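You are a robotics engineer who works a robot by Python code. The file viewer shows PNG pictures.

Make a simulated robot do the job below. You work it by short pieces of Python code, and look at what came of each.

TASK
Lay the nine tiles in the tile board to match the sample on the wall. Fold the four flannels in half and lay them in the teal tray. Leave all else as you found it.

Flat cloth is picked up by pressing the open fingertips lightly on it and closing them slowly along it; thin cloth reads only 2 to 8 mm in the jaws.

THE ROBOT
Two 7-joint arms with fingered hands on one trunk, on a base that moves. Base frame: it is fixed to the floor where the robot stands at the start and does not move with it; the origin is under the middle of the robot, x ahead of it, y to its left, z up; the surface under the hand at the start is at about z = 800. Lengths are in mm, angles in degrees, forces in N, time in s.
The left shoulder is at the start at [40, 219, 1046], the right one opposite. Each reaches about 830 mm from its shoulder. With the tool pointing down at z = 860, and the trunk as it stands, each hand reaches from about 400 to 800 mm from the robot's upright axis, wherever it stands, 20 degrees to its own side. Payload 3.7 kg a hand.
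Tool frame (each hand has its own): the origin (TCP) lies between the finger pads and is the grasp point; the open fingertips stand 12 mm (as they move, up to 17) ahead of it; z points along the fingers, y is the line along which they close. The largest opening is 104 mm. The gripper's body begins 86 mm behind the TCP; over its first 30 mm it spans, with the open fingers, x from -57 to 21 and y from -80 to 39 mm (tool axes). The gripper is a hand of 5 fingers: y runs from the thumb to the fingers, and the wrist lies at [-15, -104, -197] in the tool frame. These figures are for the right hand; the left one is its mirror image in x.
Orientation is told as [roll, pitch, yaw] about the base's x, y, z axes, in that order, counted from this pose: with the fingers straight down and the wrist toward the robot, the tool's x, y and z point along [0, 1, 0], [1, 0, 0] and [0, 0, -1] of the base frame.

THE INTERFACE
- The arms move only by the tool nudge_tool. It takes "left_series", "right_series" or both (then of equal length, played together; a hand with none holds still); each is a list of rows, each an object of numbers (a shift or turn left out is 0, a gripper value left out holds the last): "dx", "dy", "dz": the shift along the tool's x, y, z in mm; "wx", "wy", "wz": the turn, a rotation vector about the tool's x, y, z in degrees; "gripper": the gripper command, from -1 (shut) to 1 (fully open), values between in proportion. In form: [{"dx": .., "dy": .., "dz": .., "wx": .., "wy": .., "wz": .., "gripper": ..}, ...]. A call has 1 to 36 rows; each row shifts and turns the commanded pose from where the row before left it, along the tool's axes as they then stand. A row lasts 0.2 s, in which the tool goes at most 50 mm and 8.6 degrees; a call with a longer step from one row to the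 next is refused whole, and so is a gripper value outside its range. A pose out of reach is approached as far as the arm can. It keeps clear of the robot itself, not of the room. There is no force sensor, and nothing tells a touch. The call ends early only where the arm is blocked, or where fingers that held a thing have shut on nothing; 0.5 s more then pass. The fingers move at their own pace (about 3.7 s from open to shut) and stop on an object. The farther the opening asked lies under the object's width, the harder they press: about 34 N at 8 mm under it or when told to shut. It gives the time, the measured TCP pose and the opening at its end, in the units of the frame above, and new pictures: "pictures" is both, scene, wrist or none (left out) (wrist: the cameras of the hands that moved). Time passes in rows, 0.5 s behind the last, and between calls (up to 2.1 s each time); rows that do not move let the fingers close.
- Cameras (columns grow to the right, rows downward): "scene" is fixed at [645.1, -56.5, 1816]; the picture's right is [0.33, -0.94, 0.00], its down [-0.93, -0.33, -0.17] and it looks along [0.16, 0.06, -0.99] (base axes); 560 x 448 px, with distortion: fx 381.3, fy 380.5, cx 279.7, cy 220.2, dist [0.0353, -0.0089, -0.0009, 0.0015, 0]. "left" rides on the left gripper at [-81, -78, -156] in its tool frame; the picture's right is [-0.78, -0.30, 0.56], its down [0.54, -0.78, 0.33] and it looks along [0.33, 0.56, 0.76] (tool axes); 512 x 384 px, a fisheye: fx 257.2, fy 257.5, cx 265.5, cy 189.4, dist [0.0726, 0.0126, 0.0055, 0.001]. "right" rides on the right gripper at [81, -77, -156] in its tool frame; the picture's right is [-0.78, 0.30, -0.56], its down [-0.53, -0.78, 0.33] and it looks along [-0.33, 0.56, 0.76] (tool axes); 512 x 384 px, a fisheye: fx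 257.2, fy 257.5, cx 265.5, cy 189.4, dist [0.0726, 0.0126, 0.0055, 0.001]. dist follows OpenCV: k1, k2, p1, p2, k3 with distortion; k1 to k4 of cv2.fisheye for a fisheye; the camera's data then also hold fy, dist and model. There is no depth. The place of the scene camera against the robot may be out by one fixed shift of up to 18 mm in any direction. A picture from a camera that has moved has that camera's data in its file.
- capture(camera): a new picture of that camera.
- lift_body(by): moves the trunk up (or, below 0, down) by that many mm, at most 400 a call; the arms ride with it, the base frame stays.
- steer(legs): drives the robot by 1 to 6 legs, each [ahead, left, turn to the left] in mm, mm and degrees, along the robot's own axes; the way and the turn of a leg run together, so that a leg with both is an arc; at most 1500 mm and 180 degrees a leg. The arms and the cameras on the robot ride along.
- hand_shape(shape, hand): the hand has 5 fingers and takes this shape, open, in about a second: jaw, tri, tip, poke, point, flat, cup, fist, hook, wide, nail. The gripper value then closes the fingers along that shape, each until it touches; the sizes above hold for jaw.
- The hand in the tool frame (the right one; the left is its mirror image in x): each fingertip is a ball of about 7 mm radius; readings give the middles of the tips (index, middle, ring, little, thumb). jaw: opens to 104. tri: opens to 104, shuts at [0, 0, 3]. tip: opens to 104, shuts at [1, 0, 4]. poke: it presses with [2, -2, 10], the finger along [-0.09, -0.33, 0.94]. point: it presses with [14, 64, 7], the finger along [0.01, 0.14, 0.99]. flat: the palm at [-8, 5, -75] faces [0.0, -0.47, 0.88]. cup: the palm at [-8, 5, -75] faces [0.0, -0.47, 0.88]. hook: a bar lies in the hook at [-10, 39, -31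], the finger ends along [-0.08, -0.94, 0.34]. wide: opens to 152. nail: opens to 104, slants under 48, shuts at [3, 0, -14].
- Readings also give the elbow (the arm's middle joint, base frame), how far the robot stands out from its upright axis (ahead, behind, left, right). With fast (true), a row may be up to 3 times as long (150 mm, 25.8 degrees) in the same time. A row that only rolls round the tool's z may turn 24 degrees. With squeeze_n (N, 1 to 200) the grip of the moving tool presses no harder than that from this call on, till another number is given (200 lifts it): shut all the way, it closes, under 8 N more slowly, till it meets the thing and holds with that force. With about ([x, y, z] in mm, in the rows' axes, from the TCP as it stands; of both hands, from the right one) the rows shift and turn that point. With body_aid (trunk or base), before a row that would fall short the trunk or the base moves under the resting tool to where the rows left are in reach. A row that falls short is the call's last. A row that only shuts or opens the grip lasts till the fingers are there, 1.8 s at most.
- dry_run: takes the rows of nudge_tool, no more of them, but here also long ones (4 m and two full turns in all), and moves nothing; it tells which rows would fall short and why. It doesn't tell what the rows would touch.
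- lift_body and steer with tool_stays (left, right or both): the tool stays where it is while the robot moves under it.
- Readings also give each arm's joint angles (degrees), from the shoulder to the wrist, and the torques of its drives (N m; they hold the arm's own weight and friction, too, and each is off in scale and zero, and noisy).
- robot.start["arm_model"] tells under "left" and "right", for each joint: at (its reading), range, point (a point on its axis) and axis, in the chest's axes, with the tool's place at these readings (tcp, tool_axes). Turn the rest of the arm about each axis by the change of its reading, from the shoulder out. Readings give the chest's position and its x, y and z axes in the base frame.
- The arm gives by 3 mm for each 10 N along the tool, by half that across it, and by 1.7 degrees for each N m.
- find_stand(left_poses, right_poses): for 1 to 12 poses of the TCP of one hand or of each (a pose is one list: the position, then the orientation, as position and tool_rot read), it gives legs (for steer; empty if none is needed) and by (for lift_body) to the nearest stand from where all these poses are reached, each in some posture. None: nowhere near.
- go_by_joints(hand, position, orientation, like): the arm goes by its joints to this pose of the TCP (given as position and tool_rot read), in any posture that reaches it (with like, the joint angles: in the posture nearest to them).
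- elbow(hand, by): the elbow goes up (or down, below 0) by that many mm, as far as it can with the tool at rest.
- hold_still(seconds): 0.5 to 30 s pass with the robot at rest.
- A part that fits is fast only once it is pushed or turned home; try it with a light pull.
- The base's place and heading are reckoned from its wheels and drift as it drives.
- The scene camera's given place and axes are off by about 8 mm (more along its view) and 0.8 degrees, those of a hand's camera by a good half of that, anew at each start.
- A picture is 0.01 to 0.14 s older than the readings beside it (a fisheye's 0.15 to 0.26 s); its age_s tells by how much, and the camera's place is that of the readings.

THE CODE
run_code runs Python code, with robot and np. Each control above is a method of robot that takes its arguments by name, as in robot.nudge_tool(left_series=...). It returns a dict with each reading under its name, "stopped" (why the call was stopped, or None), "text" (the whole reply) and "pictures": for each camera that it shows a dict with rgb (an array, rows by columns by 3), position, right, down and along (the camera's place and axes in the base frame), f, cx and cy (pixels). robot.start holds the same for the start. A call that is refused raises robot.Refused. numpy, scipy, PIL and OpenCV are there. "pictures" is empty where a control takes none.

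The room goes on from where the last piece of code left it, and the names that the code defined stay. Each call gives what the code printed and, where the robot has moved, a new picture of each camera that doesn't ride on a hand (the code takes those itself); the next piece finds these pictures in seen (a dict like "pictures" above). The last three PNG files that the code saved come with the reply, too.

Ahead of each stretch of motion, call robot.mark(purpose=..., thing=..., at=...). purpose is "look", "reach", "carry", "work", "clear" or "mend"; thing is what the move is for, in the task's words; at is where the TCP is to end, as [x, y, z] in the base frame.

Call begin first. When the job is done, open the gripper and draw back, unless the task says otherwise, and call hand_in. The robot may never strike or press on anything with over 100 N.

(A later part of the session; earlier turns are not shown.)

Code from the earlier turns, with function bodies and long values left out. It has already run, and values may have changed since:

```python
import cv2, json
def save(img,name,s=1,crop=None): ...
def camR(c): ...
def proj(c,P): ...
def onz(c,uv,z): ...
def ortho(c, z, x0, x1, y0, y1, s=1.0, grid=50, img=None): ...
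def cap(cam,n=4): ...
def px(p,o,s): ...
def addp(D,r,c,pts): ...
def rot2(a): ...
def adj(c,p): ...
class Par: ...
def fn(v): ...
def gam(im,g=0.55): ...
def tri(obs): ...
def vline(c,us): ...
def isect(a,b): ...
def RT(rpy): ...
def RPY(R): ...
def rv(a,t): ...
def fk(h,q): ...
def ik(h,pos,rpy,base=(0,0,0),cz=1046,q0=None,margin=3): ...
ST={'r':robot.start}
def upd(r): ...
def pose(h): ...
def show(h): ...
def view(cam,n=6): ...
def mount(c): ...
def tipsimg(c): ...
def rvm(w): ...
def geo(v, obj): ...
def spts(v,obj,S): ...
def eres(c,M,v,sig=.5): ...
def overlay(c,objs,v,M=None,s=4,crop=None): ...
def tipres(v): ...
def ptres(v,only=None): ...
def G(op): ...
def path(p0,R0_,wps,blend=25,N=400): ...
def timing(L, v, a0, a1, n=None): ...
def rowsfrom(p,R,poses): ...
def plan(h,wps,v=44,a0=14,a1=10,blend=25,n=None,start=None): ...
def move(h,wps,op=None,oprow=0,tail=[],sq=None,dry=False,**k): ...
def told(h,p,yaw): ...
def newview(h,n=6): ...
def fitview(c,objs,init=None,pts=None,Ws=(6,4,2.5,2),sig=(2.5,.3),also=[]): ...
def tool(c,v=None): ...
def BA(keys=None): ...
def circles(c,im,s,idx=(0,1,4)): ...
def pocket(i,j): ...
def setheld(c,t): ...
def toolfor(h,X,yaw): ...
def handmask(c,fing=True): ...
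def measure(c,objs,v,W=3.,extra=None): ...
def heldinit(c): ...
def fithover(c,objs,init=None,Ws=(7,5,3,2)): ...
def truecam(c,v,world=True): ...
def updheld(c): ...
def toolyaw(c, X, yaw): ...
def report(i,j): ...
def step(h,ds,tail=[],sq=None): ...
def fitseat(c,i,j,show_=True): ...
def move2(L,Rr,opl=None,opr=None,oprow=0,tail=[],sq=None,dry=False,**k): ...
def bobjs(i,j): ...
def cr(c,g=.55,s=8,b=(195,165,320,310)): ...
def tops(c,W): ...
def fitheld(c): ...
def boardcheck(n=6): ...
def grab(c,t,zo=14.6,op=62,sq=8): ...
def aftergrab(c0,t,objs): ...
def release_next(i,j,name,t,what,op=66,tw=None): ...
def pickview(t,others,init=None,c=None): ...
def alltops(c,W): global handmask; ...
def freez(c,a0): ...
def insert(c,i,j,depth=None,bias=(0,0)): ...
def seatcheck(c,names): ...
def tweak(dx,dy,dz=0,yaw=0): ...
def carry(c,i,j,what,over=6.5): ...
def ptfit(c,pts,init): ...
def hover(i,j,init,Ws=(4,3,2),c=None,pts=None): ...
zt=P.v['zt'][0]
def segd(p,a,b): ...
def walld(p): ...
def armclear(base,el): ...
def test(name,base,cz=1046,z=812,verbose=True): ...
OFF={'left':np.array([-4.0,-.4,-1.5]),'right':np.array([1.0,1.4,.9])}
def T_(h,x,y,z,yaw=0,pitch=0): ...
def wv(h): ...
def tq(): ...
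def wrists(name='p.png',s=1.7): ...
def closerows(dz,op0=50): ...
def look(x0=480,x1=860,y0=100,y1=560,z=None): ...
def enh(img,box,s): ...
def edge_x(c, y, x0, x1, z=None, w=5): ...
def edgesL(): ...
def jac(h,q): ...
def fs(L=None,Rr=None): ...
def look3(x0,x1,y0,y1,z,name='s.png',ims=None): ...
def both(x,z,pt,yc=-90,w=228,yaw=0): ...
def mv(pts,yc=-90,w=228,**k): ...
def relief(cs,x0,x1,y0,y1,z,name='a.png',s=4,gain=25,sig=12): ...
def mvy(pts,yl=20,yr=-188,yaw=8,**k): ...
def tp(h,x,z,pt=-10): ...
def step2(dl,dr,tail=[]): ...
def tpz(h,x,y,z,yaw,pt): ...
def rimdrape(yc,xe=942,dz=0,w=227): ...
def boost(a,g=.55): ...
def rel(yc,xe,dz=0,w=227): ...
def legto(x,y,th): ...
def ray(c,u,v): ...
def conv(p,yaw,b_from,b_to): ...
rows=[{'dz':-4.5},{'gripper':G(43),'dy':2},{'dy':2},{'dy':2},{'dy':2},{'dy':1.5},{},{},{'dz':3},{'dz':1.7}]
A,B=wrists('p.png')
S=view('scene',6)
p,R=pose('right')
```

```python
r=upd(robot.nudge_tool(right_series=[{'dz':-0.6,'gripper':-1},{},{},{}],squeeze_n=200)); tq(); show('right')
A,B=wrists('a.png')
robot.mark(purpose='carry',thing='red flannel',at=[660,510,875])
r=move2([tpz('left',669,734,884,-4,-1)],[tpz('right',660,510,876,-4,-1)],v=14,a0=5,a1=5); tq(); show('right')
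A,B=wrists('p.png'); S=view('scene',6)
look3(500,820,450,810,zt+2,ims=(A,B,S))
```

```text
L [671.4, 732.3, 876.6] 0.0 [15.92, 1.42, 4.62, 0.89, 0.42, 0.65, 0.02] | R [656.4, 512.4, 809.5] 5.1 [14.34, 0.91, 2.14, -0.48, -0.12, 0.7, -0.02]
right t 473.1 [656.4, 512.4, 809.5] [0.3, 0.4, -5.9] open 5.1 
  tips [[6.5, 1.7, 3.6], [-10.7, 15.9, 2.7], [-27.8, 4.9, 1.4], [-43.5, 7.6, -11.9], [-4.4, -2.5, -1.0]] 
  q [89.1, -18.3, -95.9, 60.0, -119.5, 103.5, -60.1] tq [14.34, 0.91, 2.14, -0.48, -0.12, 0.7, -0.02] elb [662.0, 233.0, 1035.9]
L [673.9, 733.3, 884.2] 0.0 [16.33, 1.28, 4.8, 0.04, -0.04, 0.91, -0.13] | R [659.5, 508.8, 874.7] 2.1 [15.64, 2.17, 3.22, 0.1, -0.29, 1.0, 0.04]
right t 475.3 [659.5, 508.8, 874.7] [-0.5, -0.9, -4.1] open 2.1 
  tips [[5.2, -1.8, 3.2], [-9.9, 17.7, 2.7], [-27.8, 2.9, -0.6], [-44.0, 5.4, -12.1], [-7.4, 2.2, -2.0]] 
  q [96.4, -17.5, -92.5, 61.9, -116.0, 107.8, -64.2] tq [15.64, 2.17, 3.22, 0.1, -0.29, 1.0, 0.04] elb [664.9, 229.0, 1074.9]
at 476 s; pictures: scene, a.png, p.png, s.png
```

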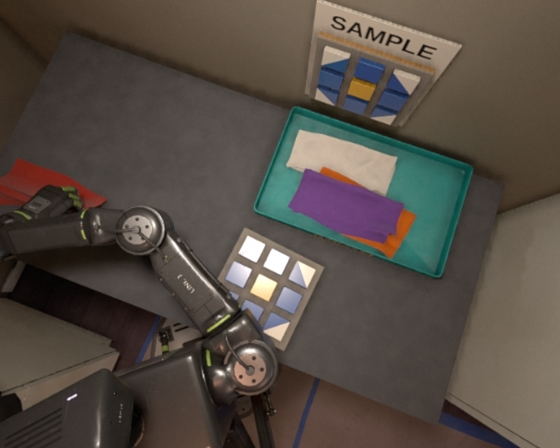

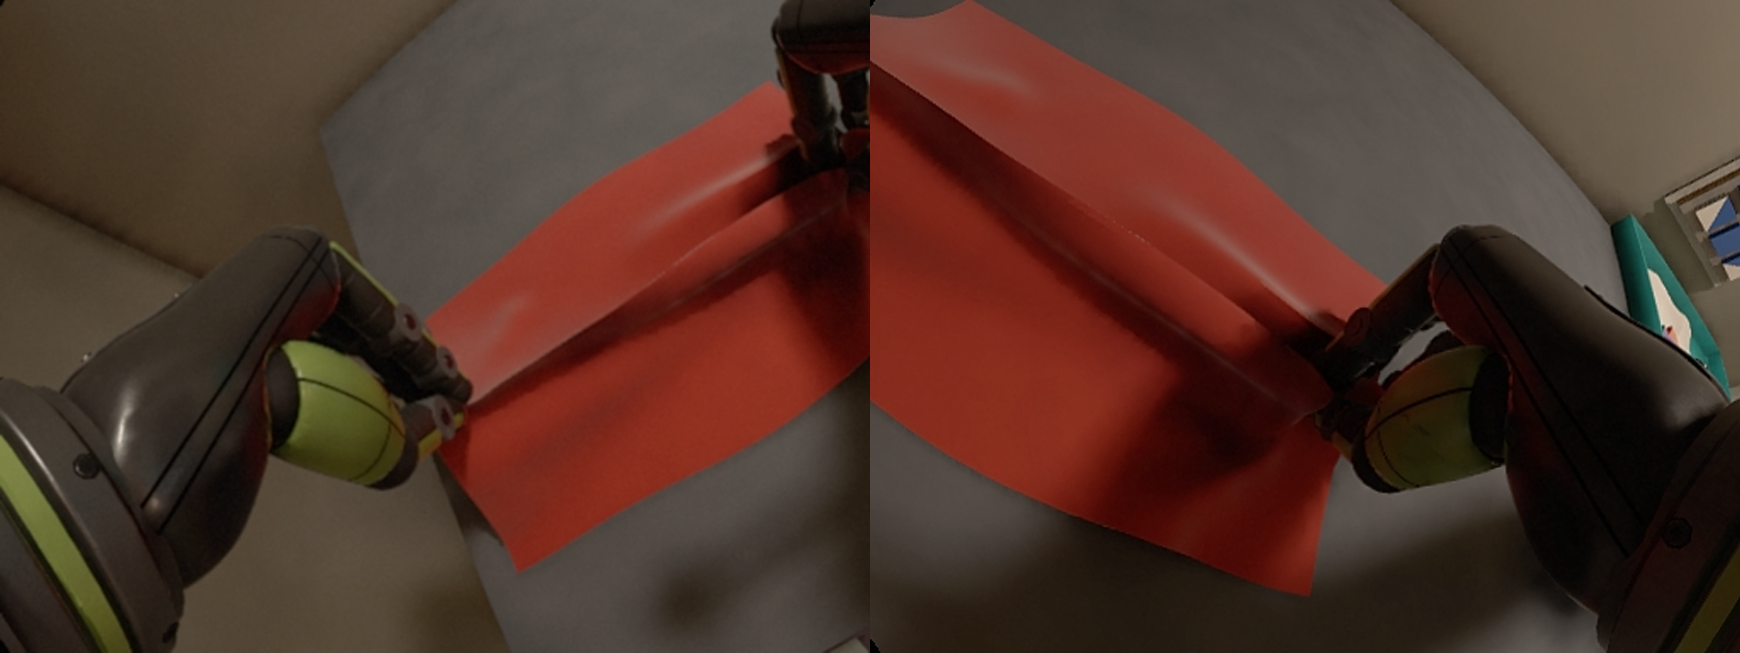

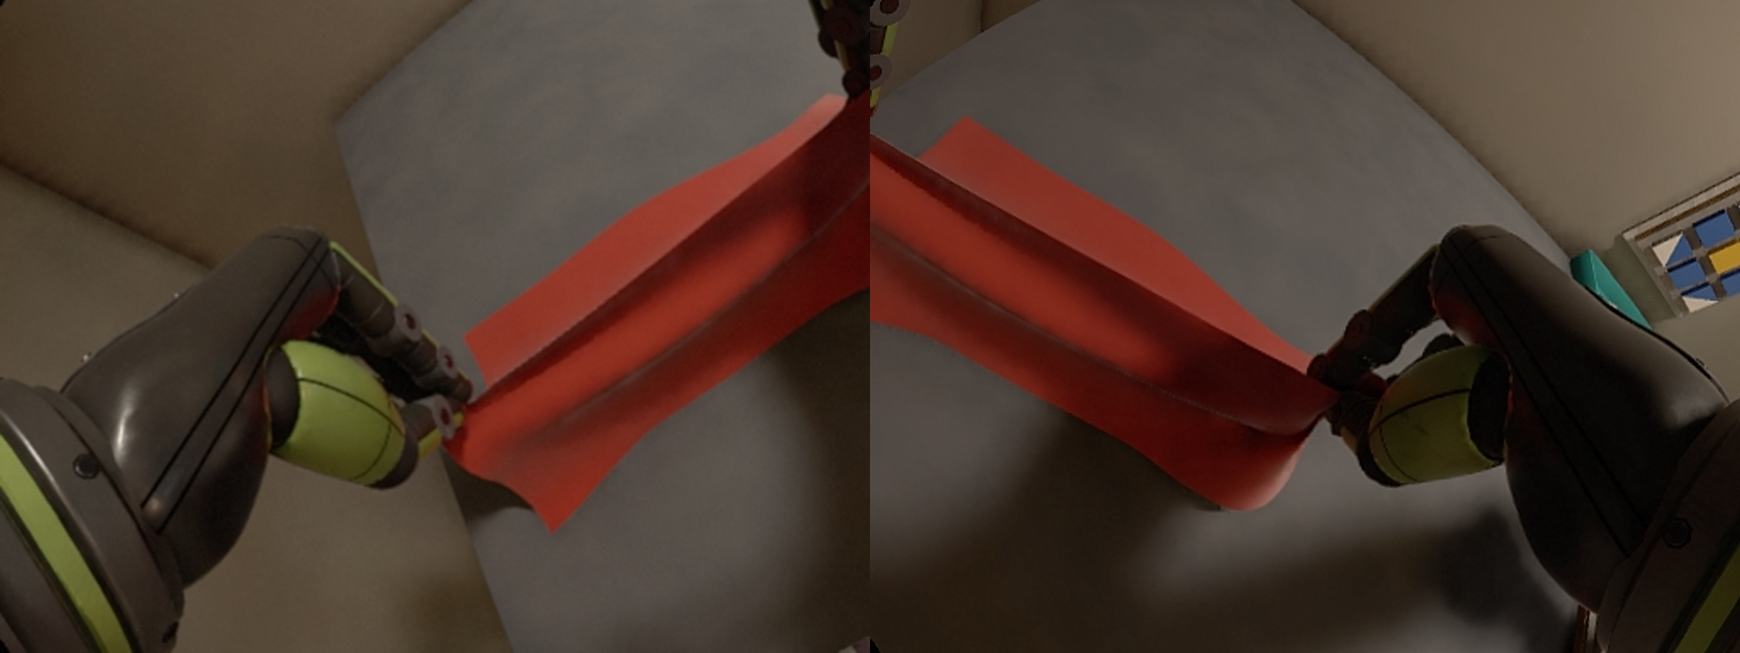

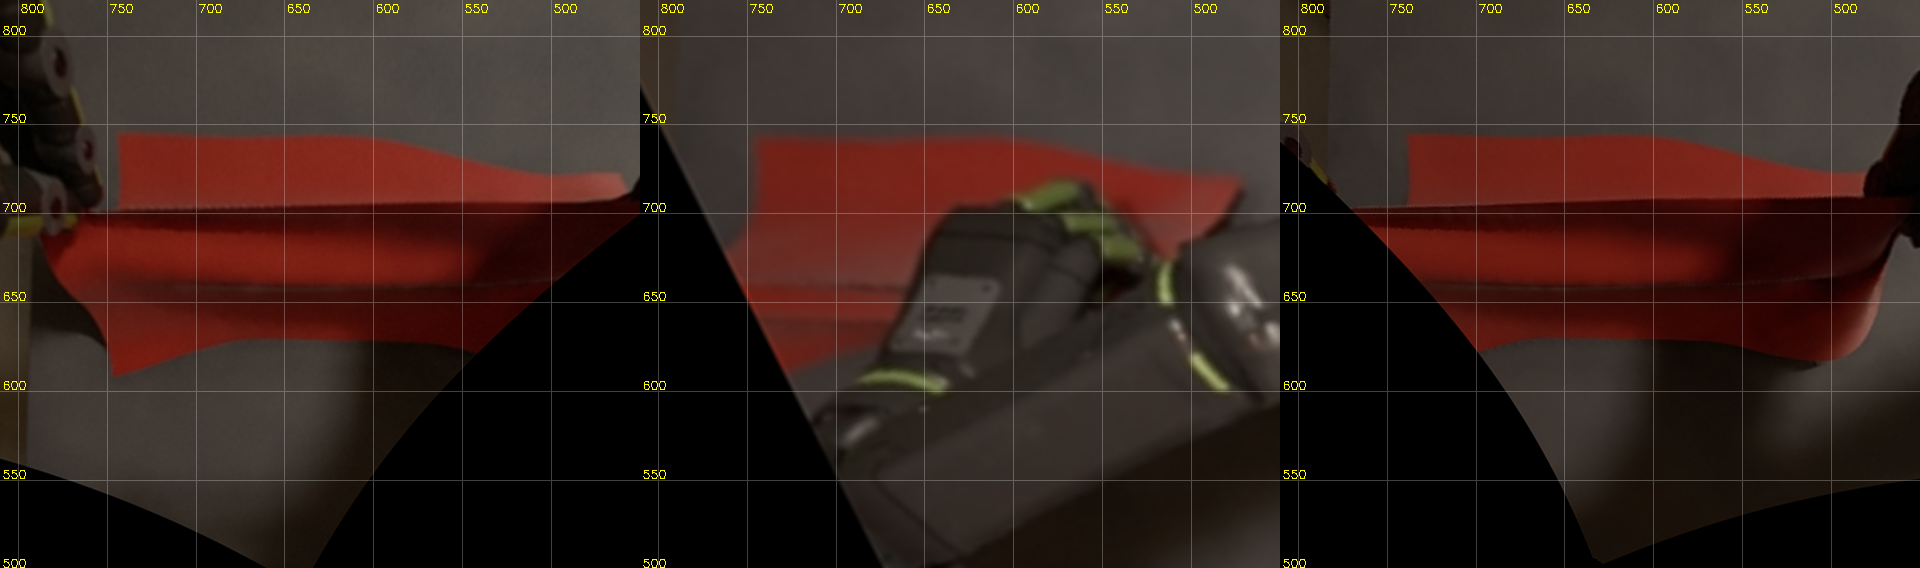

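```python
robot.mark(purpose='carry',thing='red flannel',at=[700,590,1000])
W=[both(668,945,-2,yc=618,w=220,yaw=-2),both(700,1000,-4,yc=585,w=220,yaw=2)]
move2([a for a,b in W],[b for a,b in W],v=28,a0=7,a1=7,blend=40,dry=True)
r=move2([a for a,b in W],[b for a,b in W],v=28,a0=7,a1=7,blend=40); tq(); print(r['stopped'],r['left_elbow'])
A,B=wrists('p.png')
print(legto(325,-10,0))
```

```text
8 every row is in reach
left fingertips at the last pose, as now bent (base frame): [[699.0, 690.0, 998.0], [698.0, 707.0, 998.0], [698.0, 724.0, 1001.0], [698.0, 739.0, 1014.0], [691.0, 697.0, 1000.0]]
right fingertips at the last pose, as now bent (base frame): [[700.0, 478.0, 997.0], [720.0, 463.0, 997.0], [706.0, 445.0, 999.0], [708.0, 429.0, 1011.0], [704.0, 464.0, 1001.0]]
L [698.7, 695.7, 1001.6] 0.0 [15.46, -0.15, 4.8, -0.6, -0.22, 0.94, -0.13] | R [701.7, 473.2, 998.6] 2.1 [15.25, 4.31, 3.01, -2.28, -0.58, 0.83, -0.03]
None [323.1, 607.0, 1085.9]
[-49.6, -107.6, -37.7]
at 479 s; pictures: scene, p.png
```

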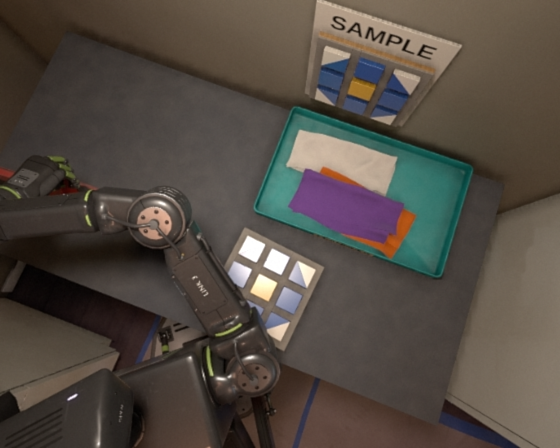

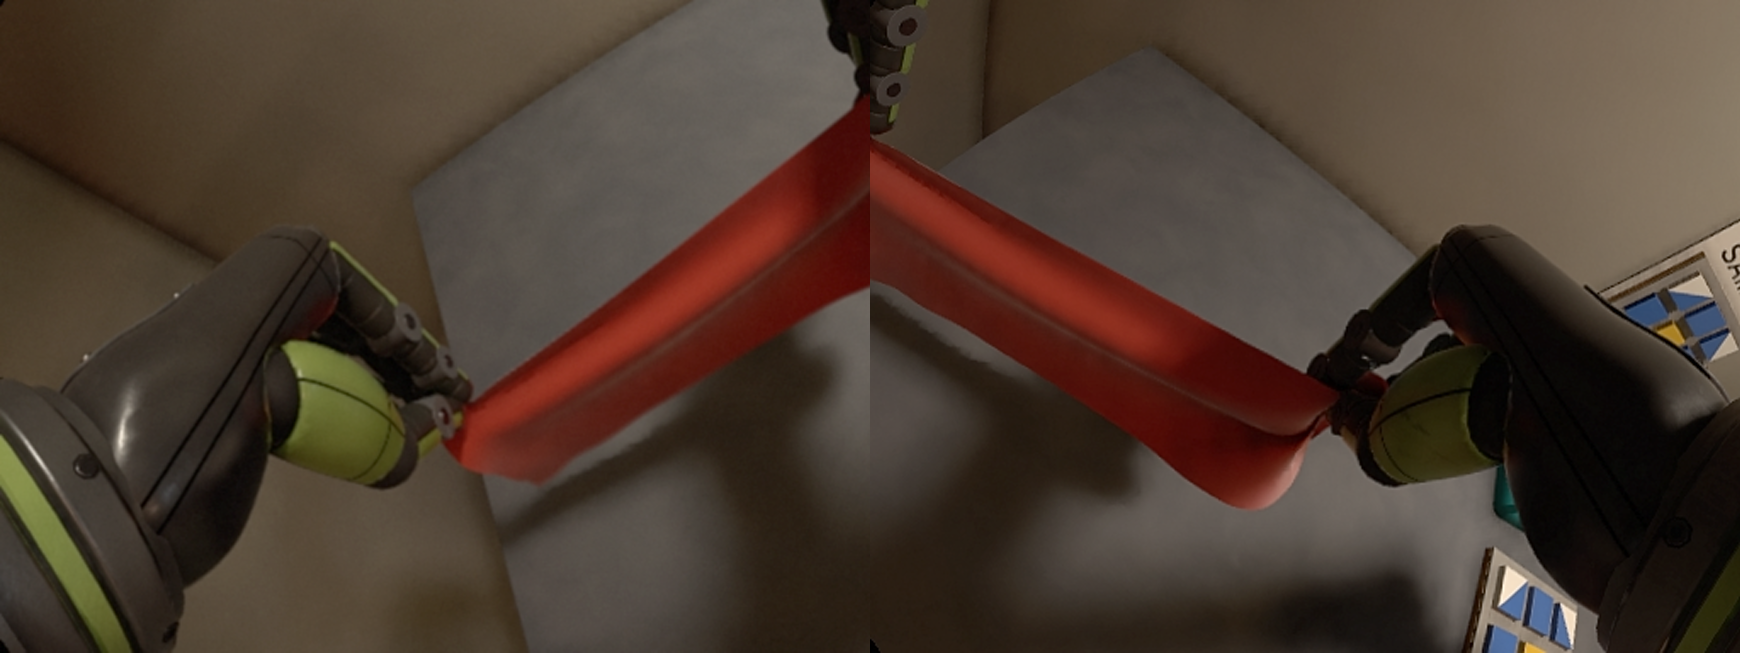

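```python
robot.mark(purpose='carry',thing='red flannel',at=[900,150,1000])
r=upd(robot.steer(legs=[legto(325,-10,0)])); tq(); print(r['stopped'], r['robot x, y, heading'], r['left_tool_rot'], r['right_tool_rot'])
A,B=wrists('p.png'); S=view('scene',8)
save(cv2.resize(boost(S['rgb'][60:260,120:340],.7),None,fx=5,fy=5,interpolation=cv2.INTER_CUBIC),'sc.png')
save(cv2.resize(boost(B['rgb'][170:330,140:330],.5),None,fx=5,fy=5,interpolation=cv2.INTER_CUBIC),'z.png')
```

```text
L [964.0, 251.9, 1001.5] 0.0 [15.81, 0.4, 4.64, -1.3, -0.37, 0.91, -0.19] | R [833.7, 71.3, 998.9] 2.1 [15.65, 3.56, 3.2, -2.2, -0.5, 0.88, -0.05]
None [320.9, -2.2, 1.4] [-0.3, -4.3, -34.7] [0.5, -4.2, -34.8]
at 482 s; pictures: scene, p.png, sc.png, z.png
```

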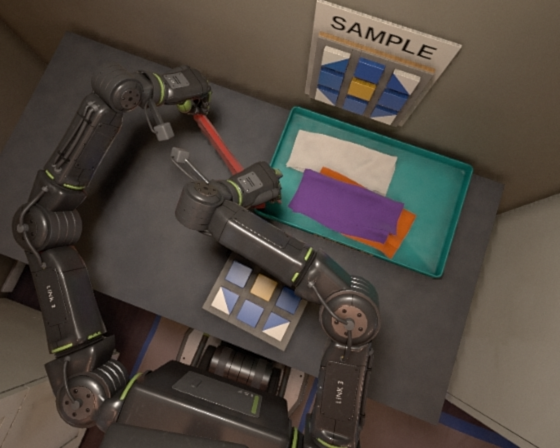

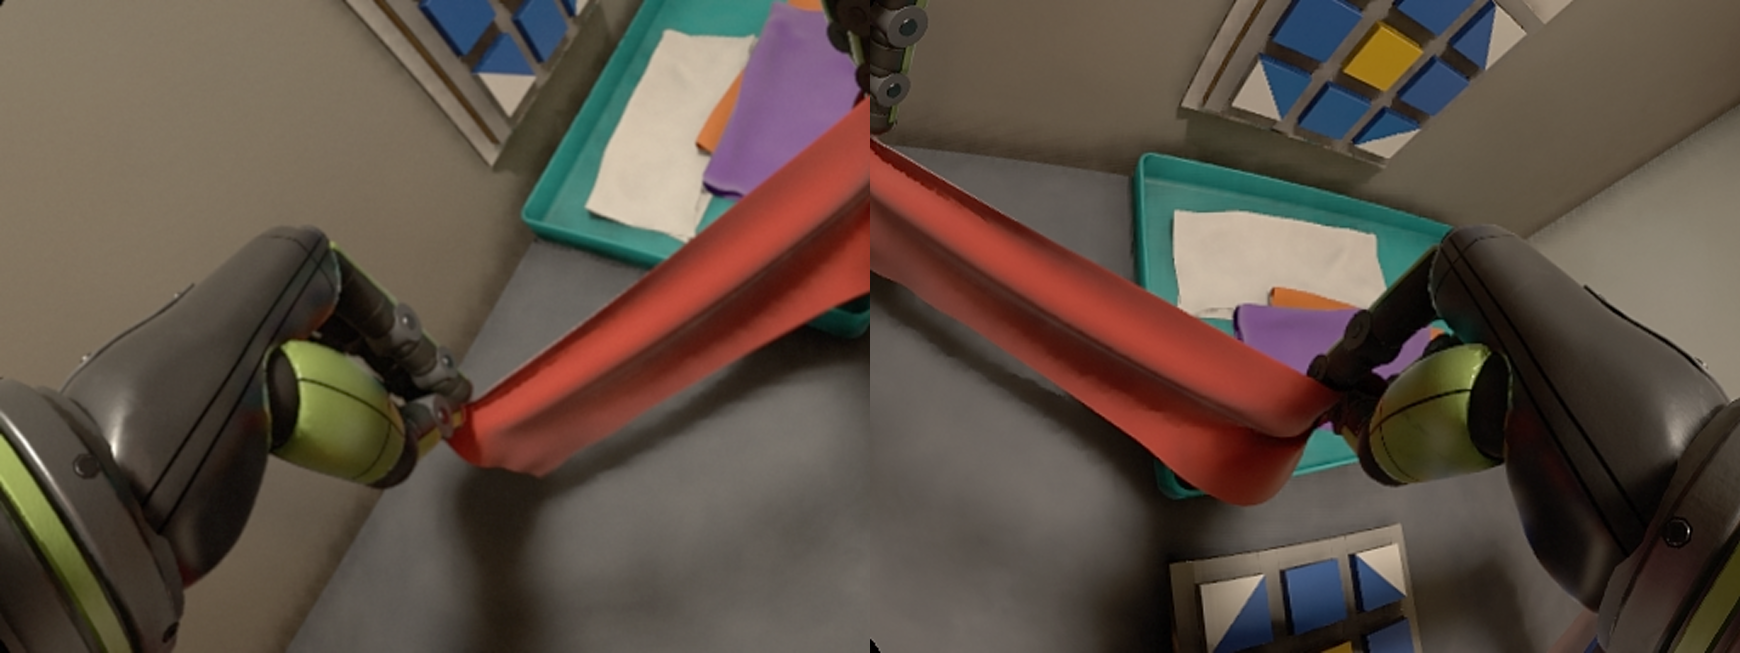

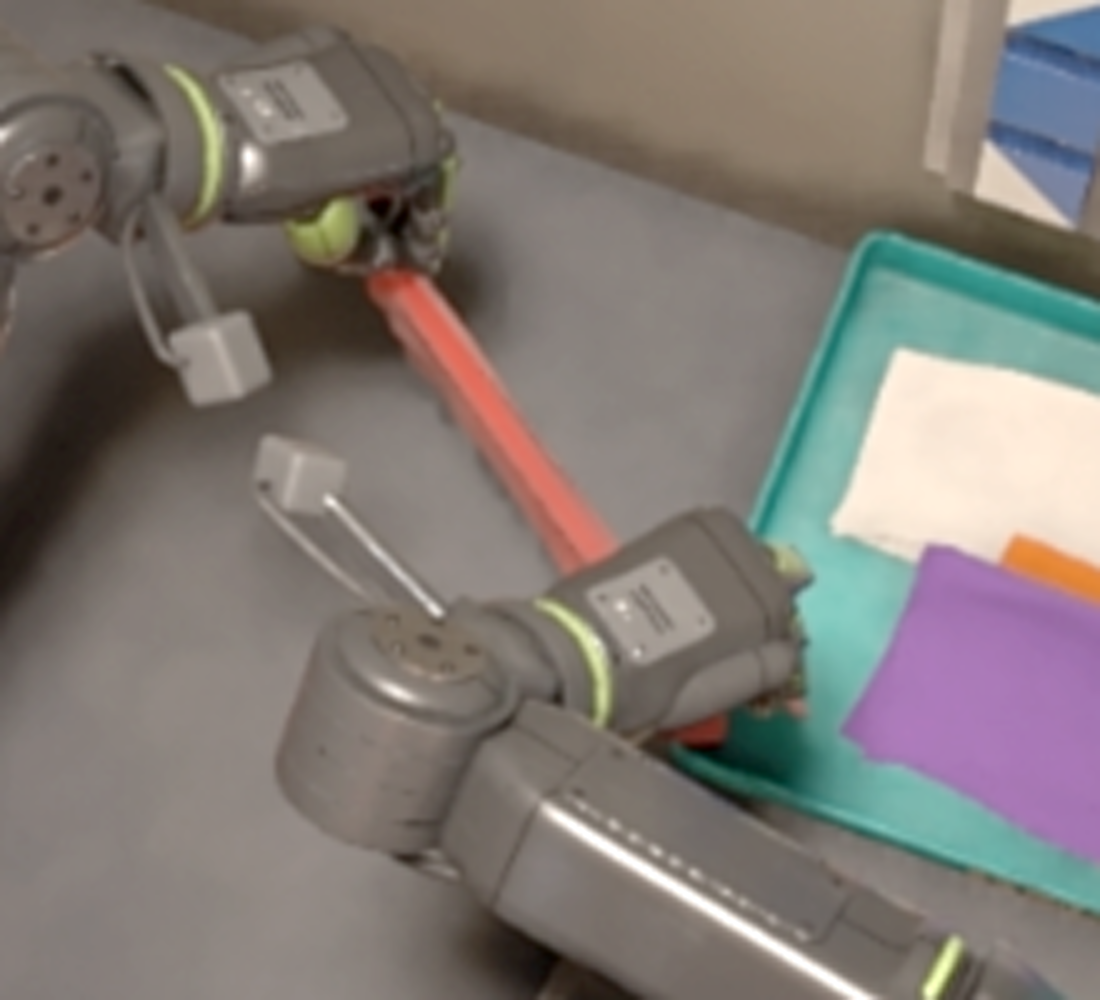

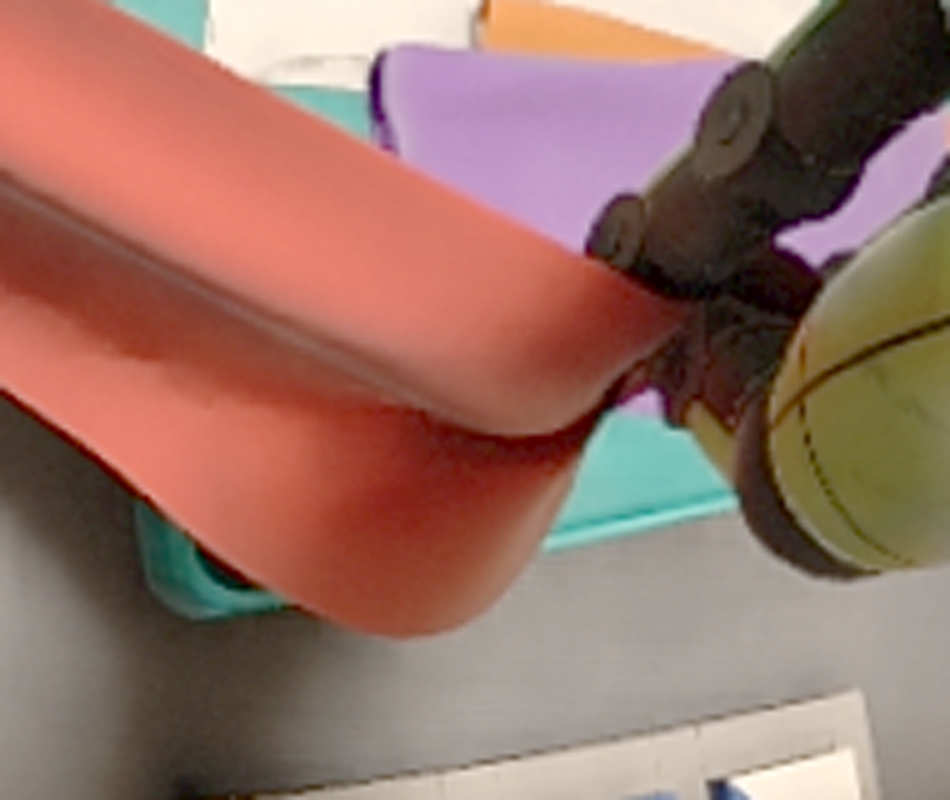

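```python
def pair(x,yc,z,ly,w,yl,yr,pt):
    d=rot2(ly)@np.array([0,w/2])
    return T_('left',x+d[0],yc+d[1],z,yl,pt),T_('right',x-d[0],yc-d[1],z,yr,pt)
W=[pair(845,50,1000,-20,219,-24,-31,-4),pair(790,-60,995,-3,218,-13,-26,-4),pair(777,-88,962,0,217,-12,-25,-3)]
move2([a for a,b in W],[b for a,b in W],v=32,a0=8,a1=6,blend=50,dry=True)
robot.mark(purpose='carry',thing='red flannel',at=[777,-88,962])
r=move2([a for a,b in W],[b for a,b in W],v=32,a0=8,a1=6,blend=50); tq(); print(r['stopped'])
A,B=wrists('p.png'); S=view('scene',8)
save(cv2.resize(boost(S['rgb'][170:320,230:430],.7),None,fx=5,fy=5,interpolation=cv2.INTER_CUBIC),'sc.png')
save(cv2.resize(boost(B['rgb'][170:330,140:330],.5),None,fx=5,fy=5,interpolation=cv2.INTER_CUBIC),'z.png')
```

```text
13 every row is in reach
left fingertips at the last pose, as now bent (base frame): [[779.0, 15.0, 960.0], [784.0, 32.0, 959.0], [787.0, 48.0, 962.0], [790.0, 63.0, 975.0], [774.0, 24.0, 963.0]]
right fingertips at the last pose, as now bent (base frame): [[776.0, -191.0, 959.0], [787.0, -214.0, 959.0], [767.0, -224.0, 961.0], [762.0, -239.0, 973.0], [774.0, -207.0, 963.0]]
L [780.4, 18.4, 963.1] 0.0 [12.71, 0.56, 5.44, -2.09, -0.67, -0.39, -0.11] | R [775.9, -199.8, 961.0] 2.1 [11.9, -1.63, 3.63, -2.74, -0.81, 0.65, 0.01]
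None
at 485 s; pictures: scene, p.png, sc.png, z.png
```

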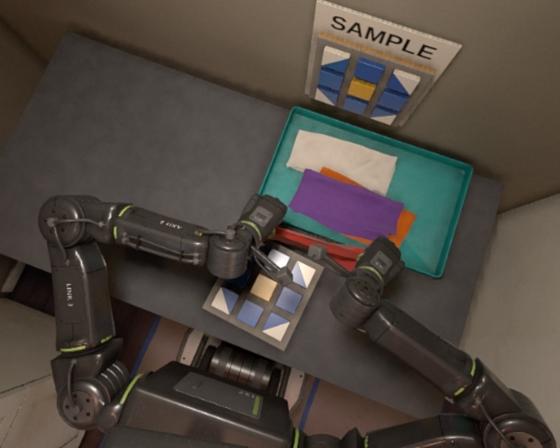

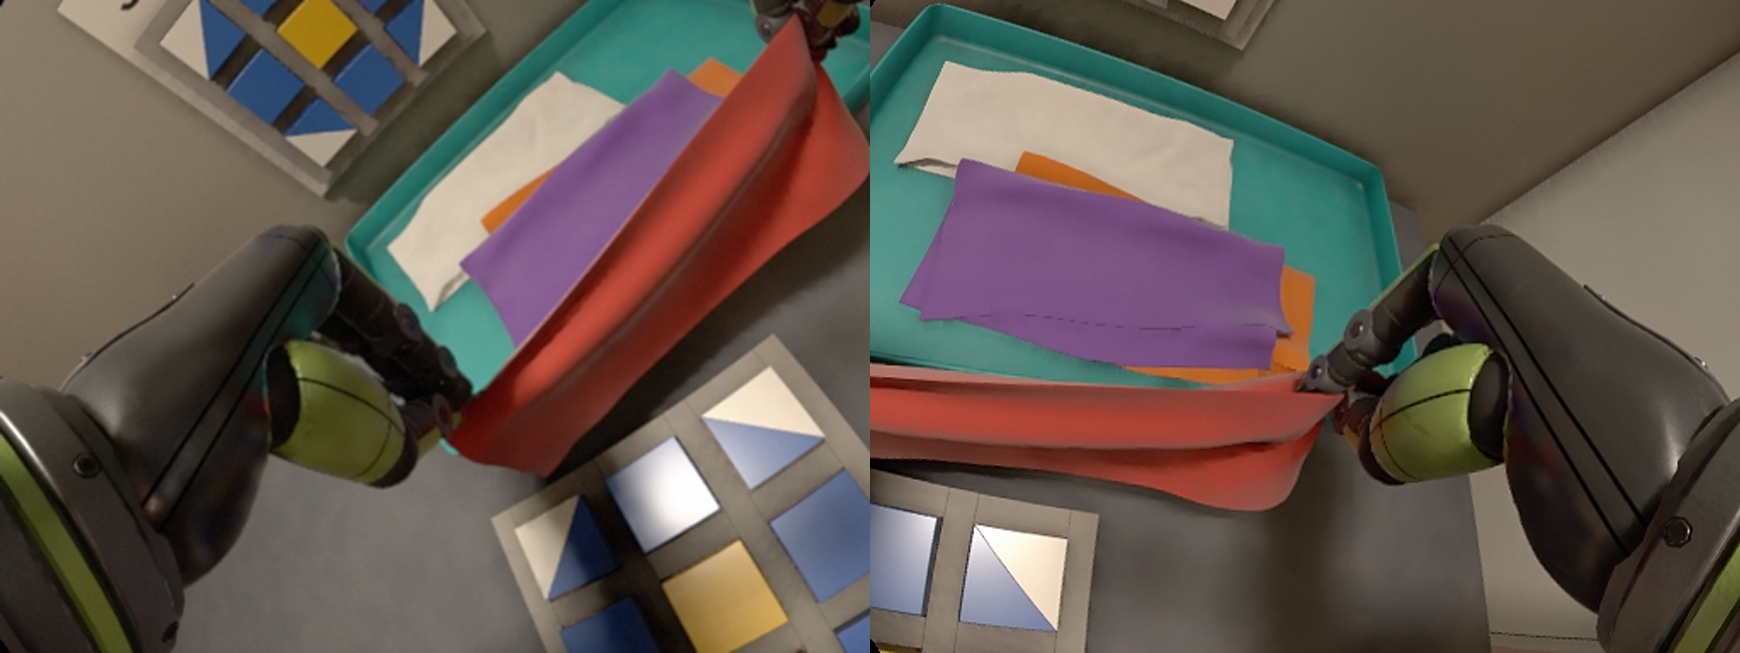

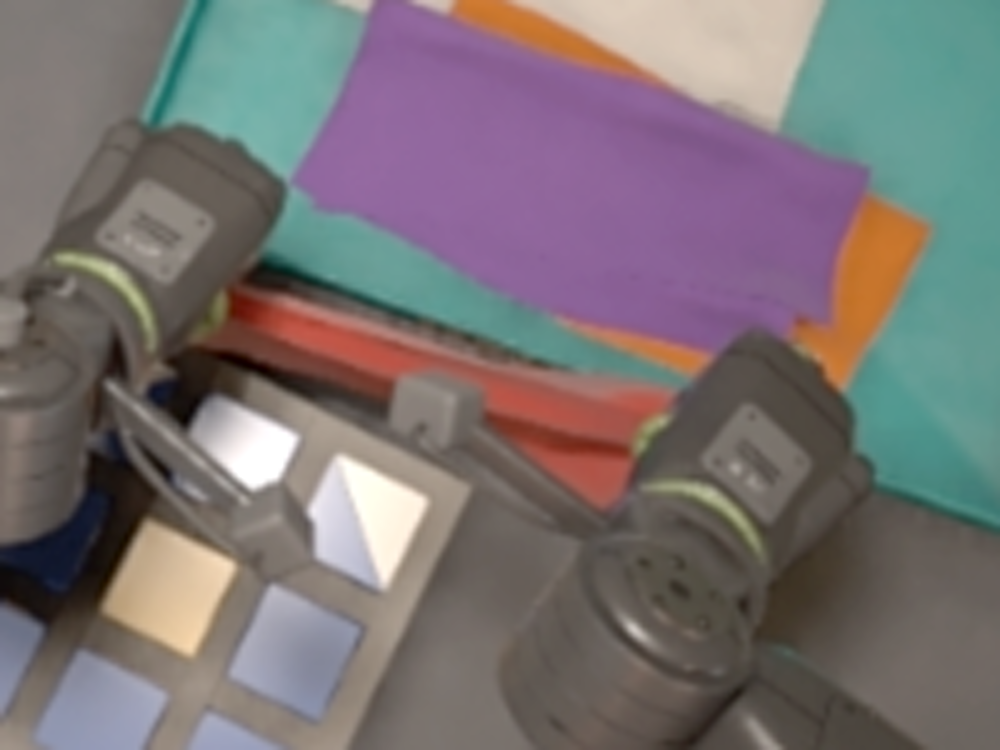

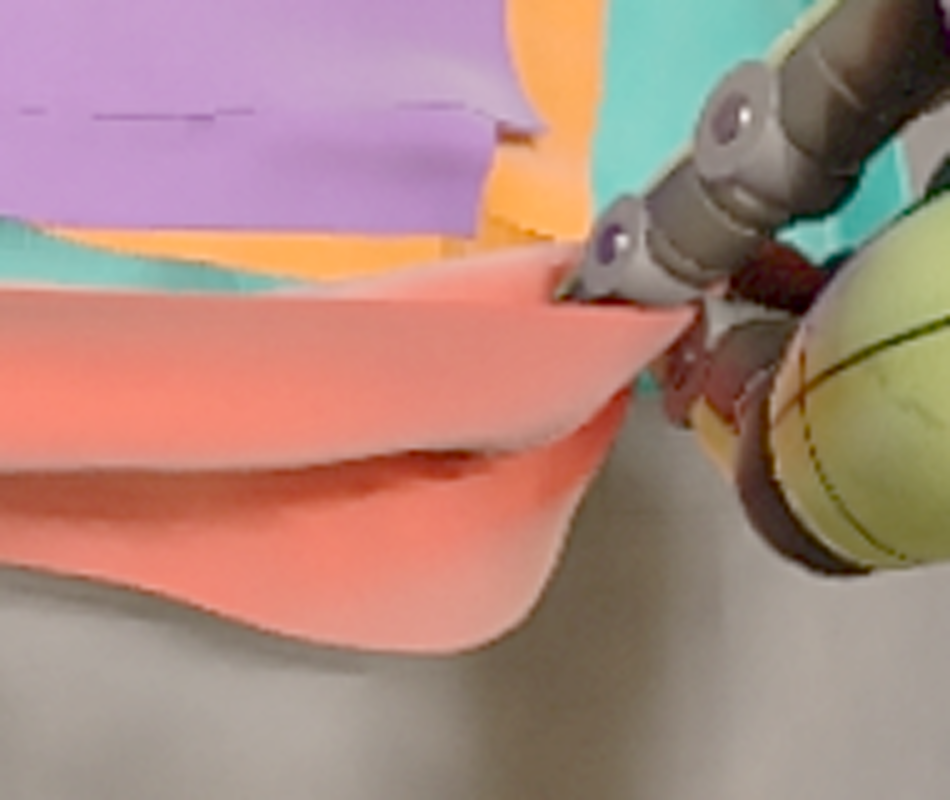

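```python
robot.mark(purpose='mend',thing='red flannel',at=[777,-197,962])
r=upd(robot.nudge_tool(right_series=[{},{}],squeeze_n=7)); tq(); show('right'); show('left')
A,B=wrists('p.png')
save(cv2.resize(boost(B['rgb'][170:330,140:330],.5),None,fx=5,fy=5,interpolation=cv2.INTER_CUBIC),'z.png')
```

```text
L [780.4, 18.7, 963.3] 0.0 [13.05, 1.11, 4.95, -1.93, -0.71, -0.38, -0.12] | R [775.9, -199.6, 961.2] 1.8 [12.3, -1.58, 3.86, -2.52, -0.8, 0.62, 0.03]
right t 486.3 [775.9, -199.6, 961.2] [0.0, -3.0, -25.2] open 1.8 
  tips [[5.6, -3.3, 1.8], [-10.6, 17.6, 4.7], [-27.8, 2.9, -0.6], [-44.0, 5.4, -12.1], [-9.4, 2.4, -2.4]] 
  q [122.8, 47.8, -104.5, 124.0, -105.8, 93.4, -80.9] tq [12.3, -1.58, 3.86, -2.52, -0.8, 0.62, 0.03] elb [566.0, -439.9, 1162.1]
left t 486.3 [780.4, 18.7, 963.3] [-0.1, -2.9, -12.2] open 0.0 
  tips [[-6.2, -0.7, 3.2], [10.1, 0.3, 3.8], [28.9, 0.1, 1.7], [43.1, 1.1, -11.5], [0.6, -7.2, 0.5]] 
  q [103.9, 26.9, -83.1, 113.7, 68.3, -85.7, 74.2] tq [13.05, 1.11, 4.95, -1.93, -0.71, -0.38, -0.12] elb [636.9, 348.1, 1116.0]
at 488 s; pictures: scene, p.png, z.png
```

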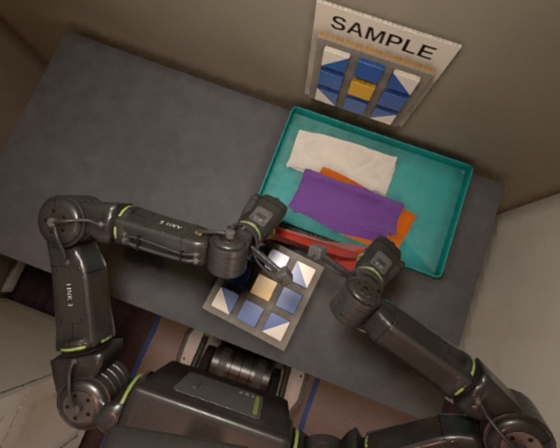

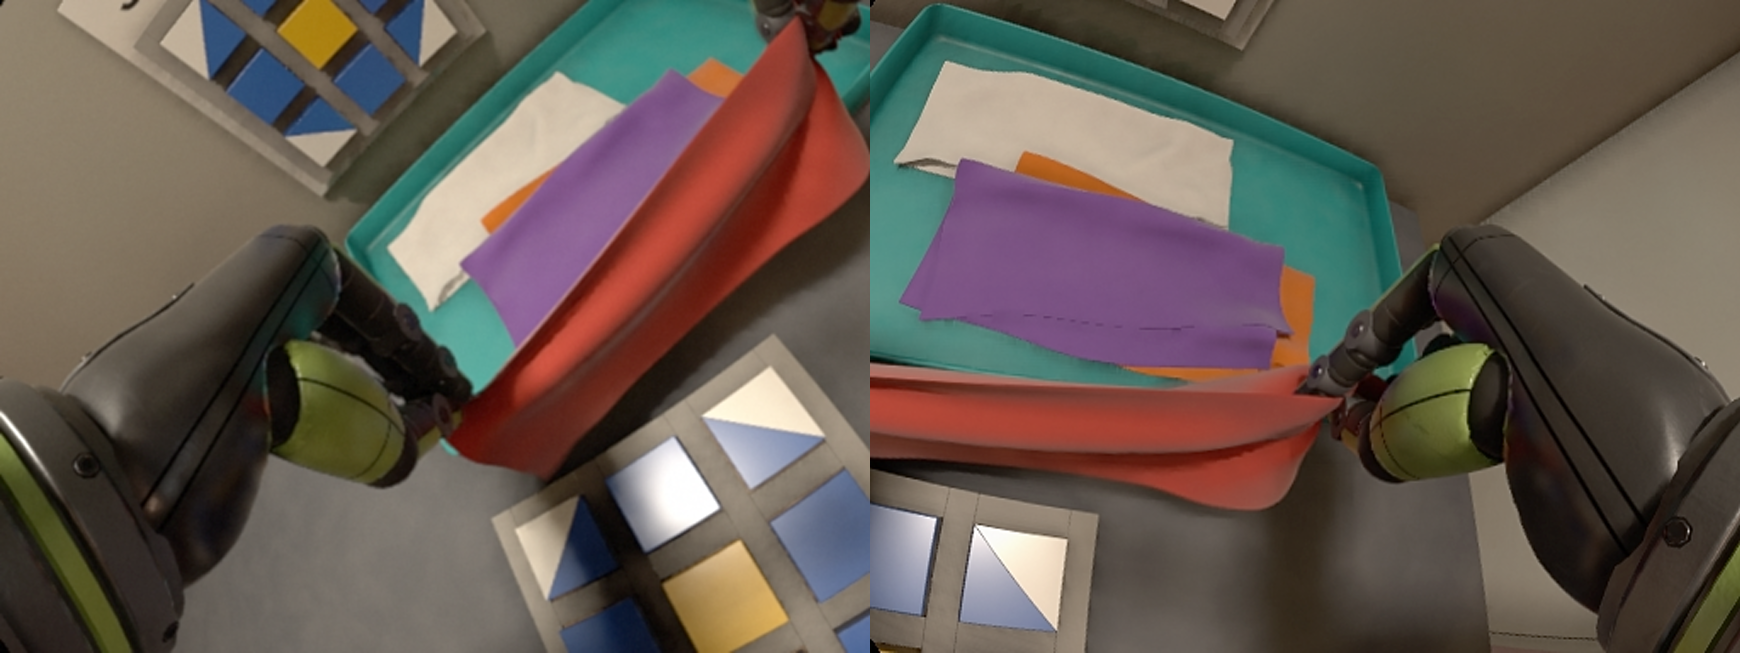

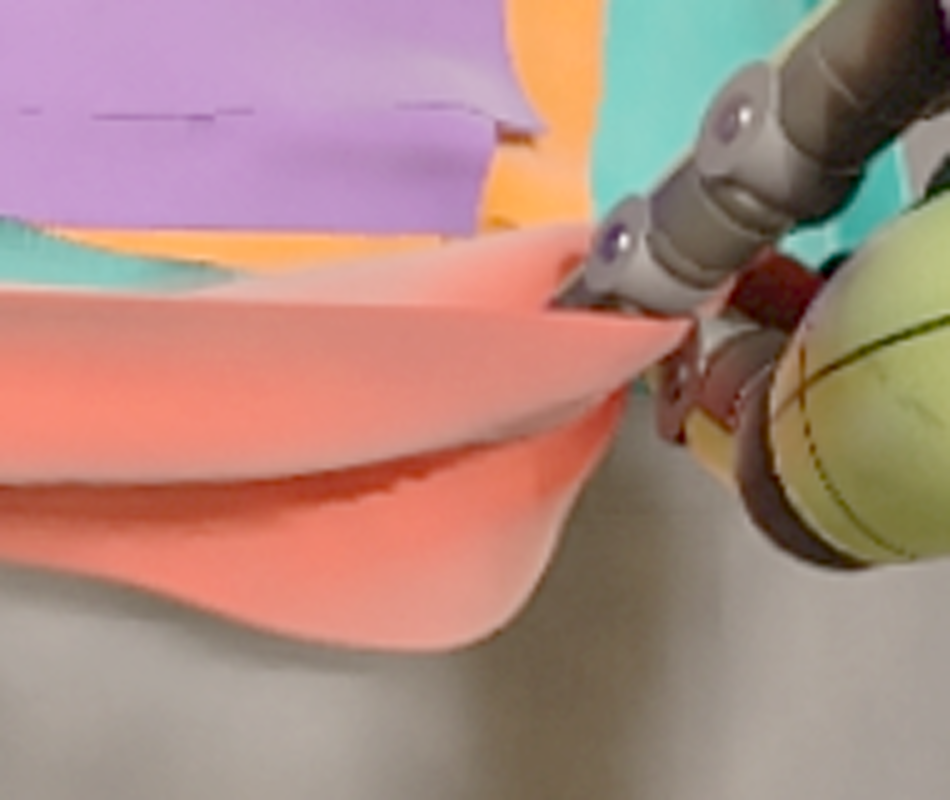

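```python
def pr2(xl,xr,zl,zr,yc=-90,w=216.5,yl=-12,yr=-25,pt=-3):
    dy=np.sqrt(w*w-(xl-xr)**2-(zl-zr)**2)
    return T_('left',xl,yc+dy/2,zl,yl,pt),T_('right',xr,yc-dy/2,zr,yr,pt)
W=[pr2(781,776,918,908),pr2(822,812,914,904),pr2(872,850,901,891),pr2(908,878,877,868),pr2(935,900,855,849),pr2(968,930,836,833)]
move2([a for a,b in W],[b for a,b in W],v=17,a0=7,a1=5,blend=15,dry=True)
robot.mark(purpose='work',thing='red flannel',at=[949,-90,834])
r=move2([a for a,b in W],[b for a,b in W],v=17,a0=7,a1=5,blend=15); tq(); print(r['stopped'])
A,B=wrists('p.png'); S=view('scene',6)
look3(790,1110,-380,100,812,ims=(A,B,S))
```

```text
17 every row is in reach
left fingertips at the last pose, as now bent (base frame): [[971.0, 15.0, 835.0], [976.0, 31.0, 834.0], [979.0, 48.0, 837.0], [982.0, 62.0, 850.0], [967.0, 23.0, 838.0]]
right fingertips at the last pose, as now bent (base frame): [[929.0, -189.0, 830.0], [941.0, -213.0, 830.0], [921.0, -222.0, 832.0], [915.0, -237.0, 844.0], [926.0, -204.0, 834.0]]
L [972.9, 18.6, 837.9] 0.0 [17.01, 1.67, 4.85, -1.09, -0.71, 0.23, -0.03] | R [929.4, -197.5, 831.5] 2.8 [16.55, 0.87, 4.26, -1.15, -0.85, 0.4, 0.09]
None
at 492 s; pictures: scene, p.png, s.png
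```

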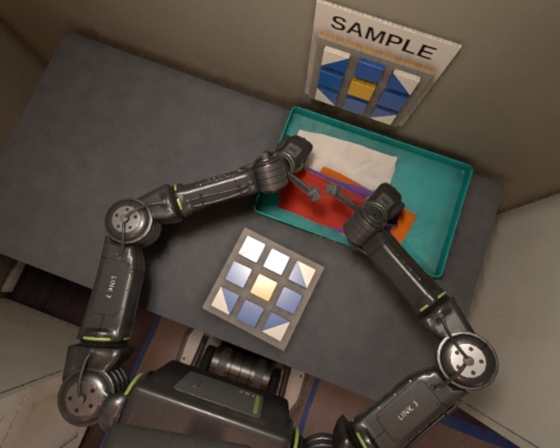

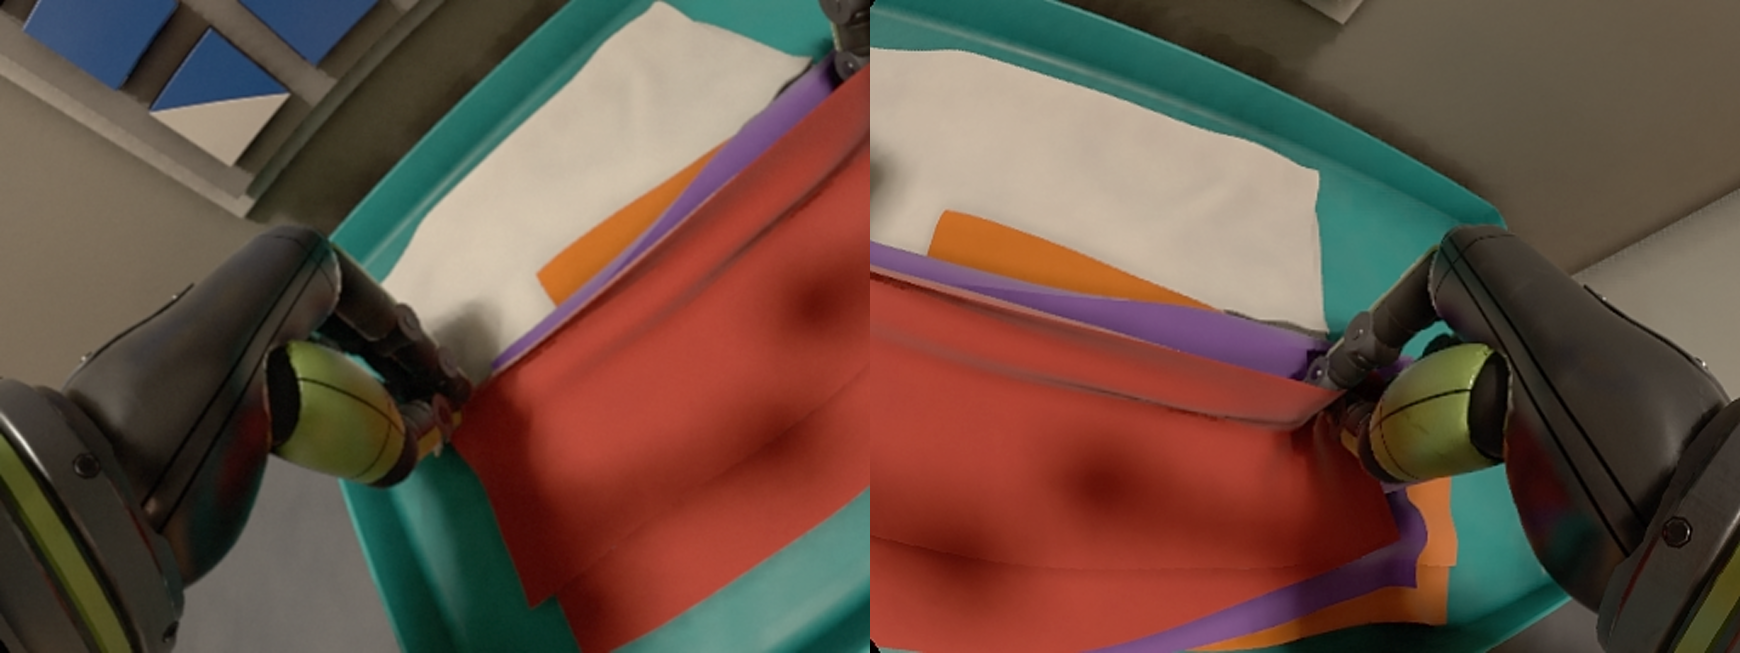

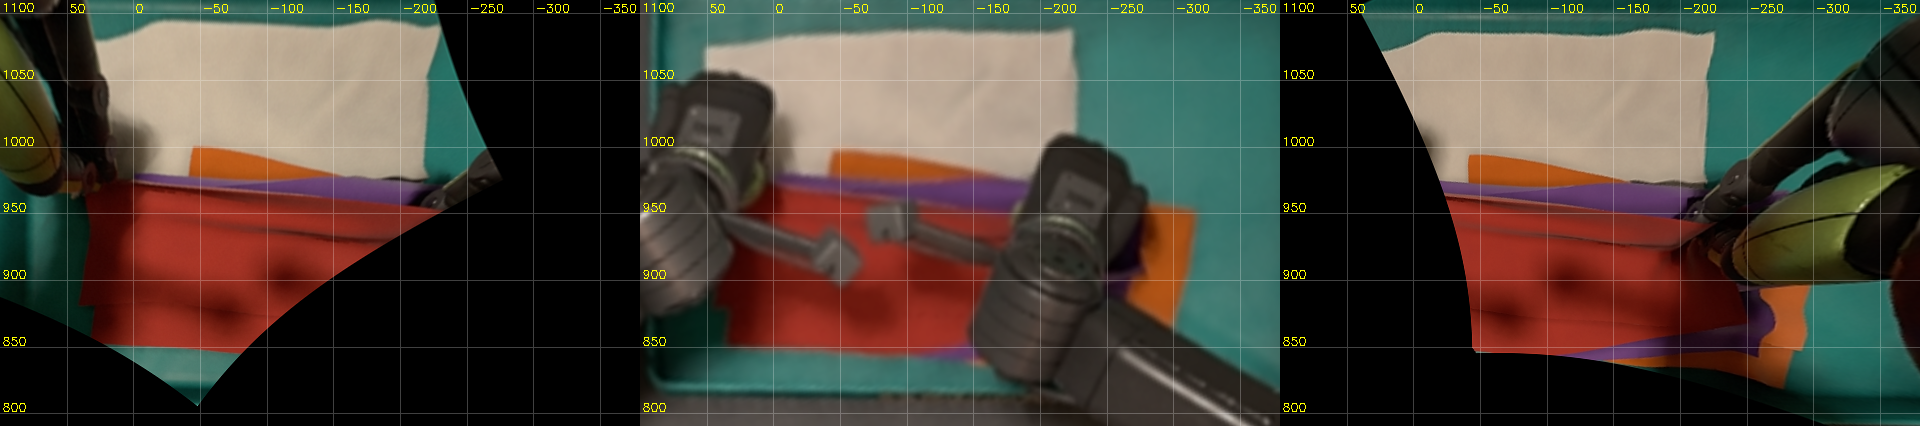

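```python
robot.mark(purpose='clear',thing='red flannel',at=[905,-95,935])
r=move2([T_('left',970,19,835,-12,-5)],[T_('right',932,-196,832,-24,-6)],opl=24,opr=28,tail=[{},{},{},{},{}],v=5,a0=3,a1=3); tq(); show('right')
A,B=wrists('a.png')
```

```text
L [974.4, 20.5, 836.9] 25.5 [16.64, 0.71, 5.14, -0.2, -0.37, 0.57, -0.04] | R [931.3, -195.5, 831.1] 28.1 [16.12, -0.53, 4.86, -1.42, -0.71, 0.26, 0.12]
right t 494.5 [931.3, -195.5, 831.1] [0.4, -6.2, -23.7] open 28.1 
  tips [[5.8, 20.7, 4.3], [-10.9, 21.2, 3.8], [-26.9, 21.4, 0.2], [-43.0, 23.1, -11.9], [-0.2, -21.7, 3.0]] 
  q [102.9, 35.3, -112.6, 94.1, -125.5, 71.8, -85.7] tq [16.12, -0.53, 4.86, -1.42, -0.71, 0.26, 0.12] elb [635.0, -385.0, 1093.1]
at 495 s; pictures: scene, a.png
```

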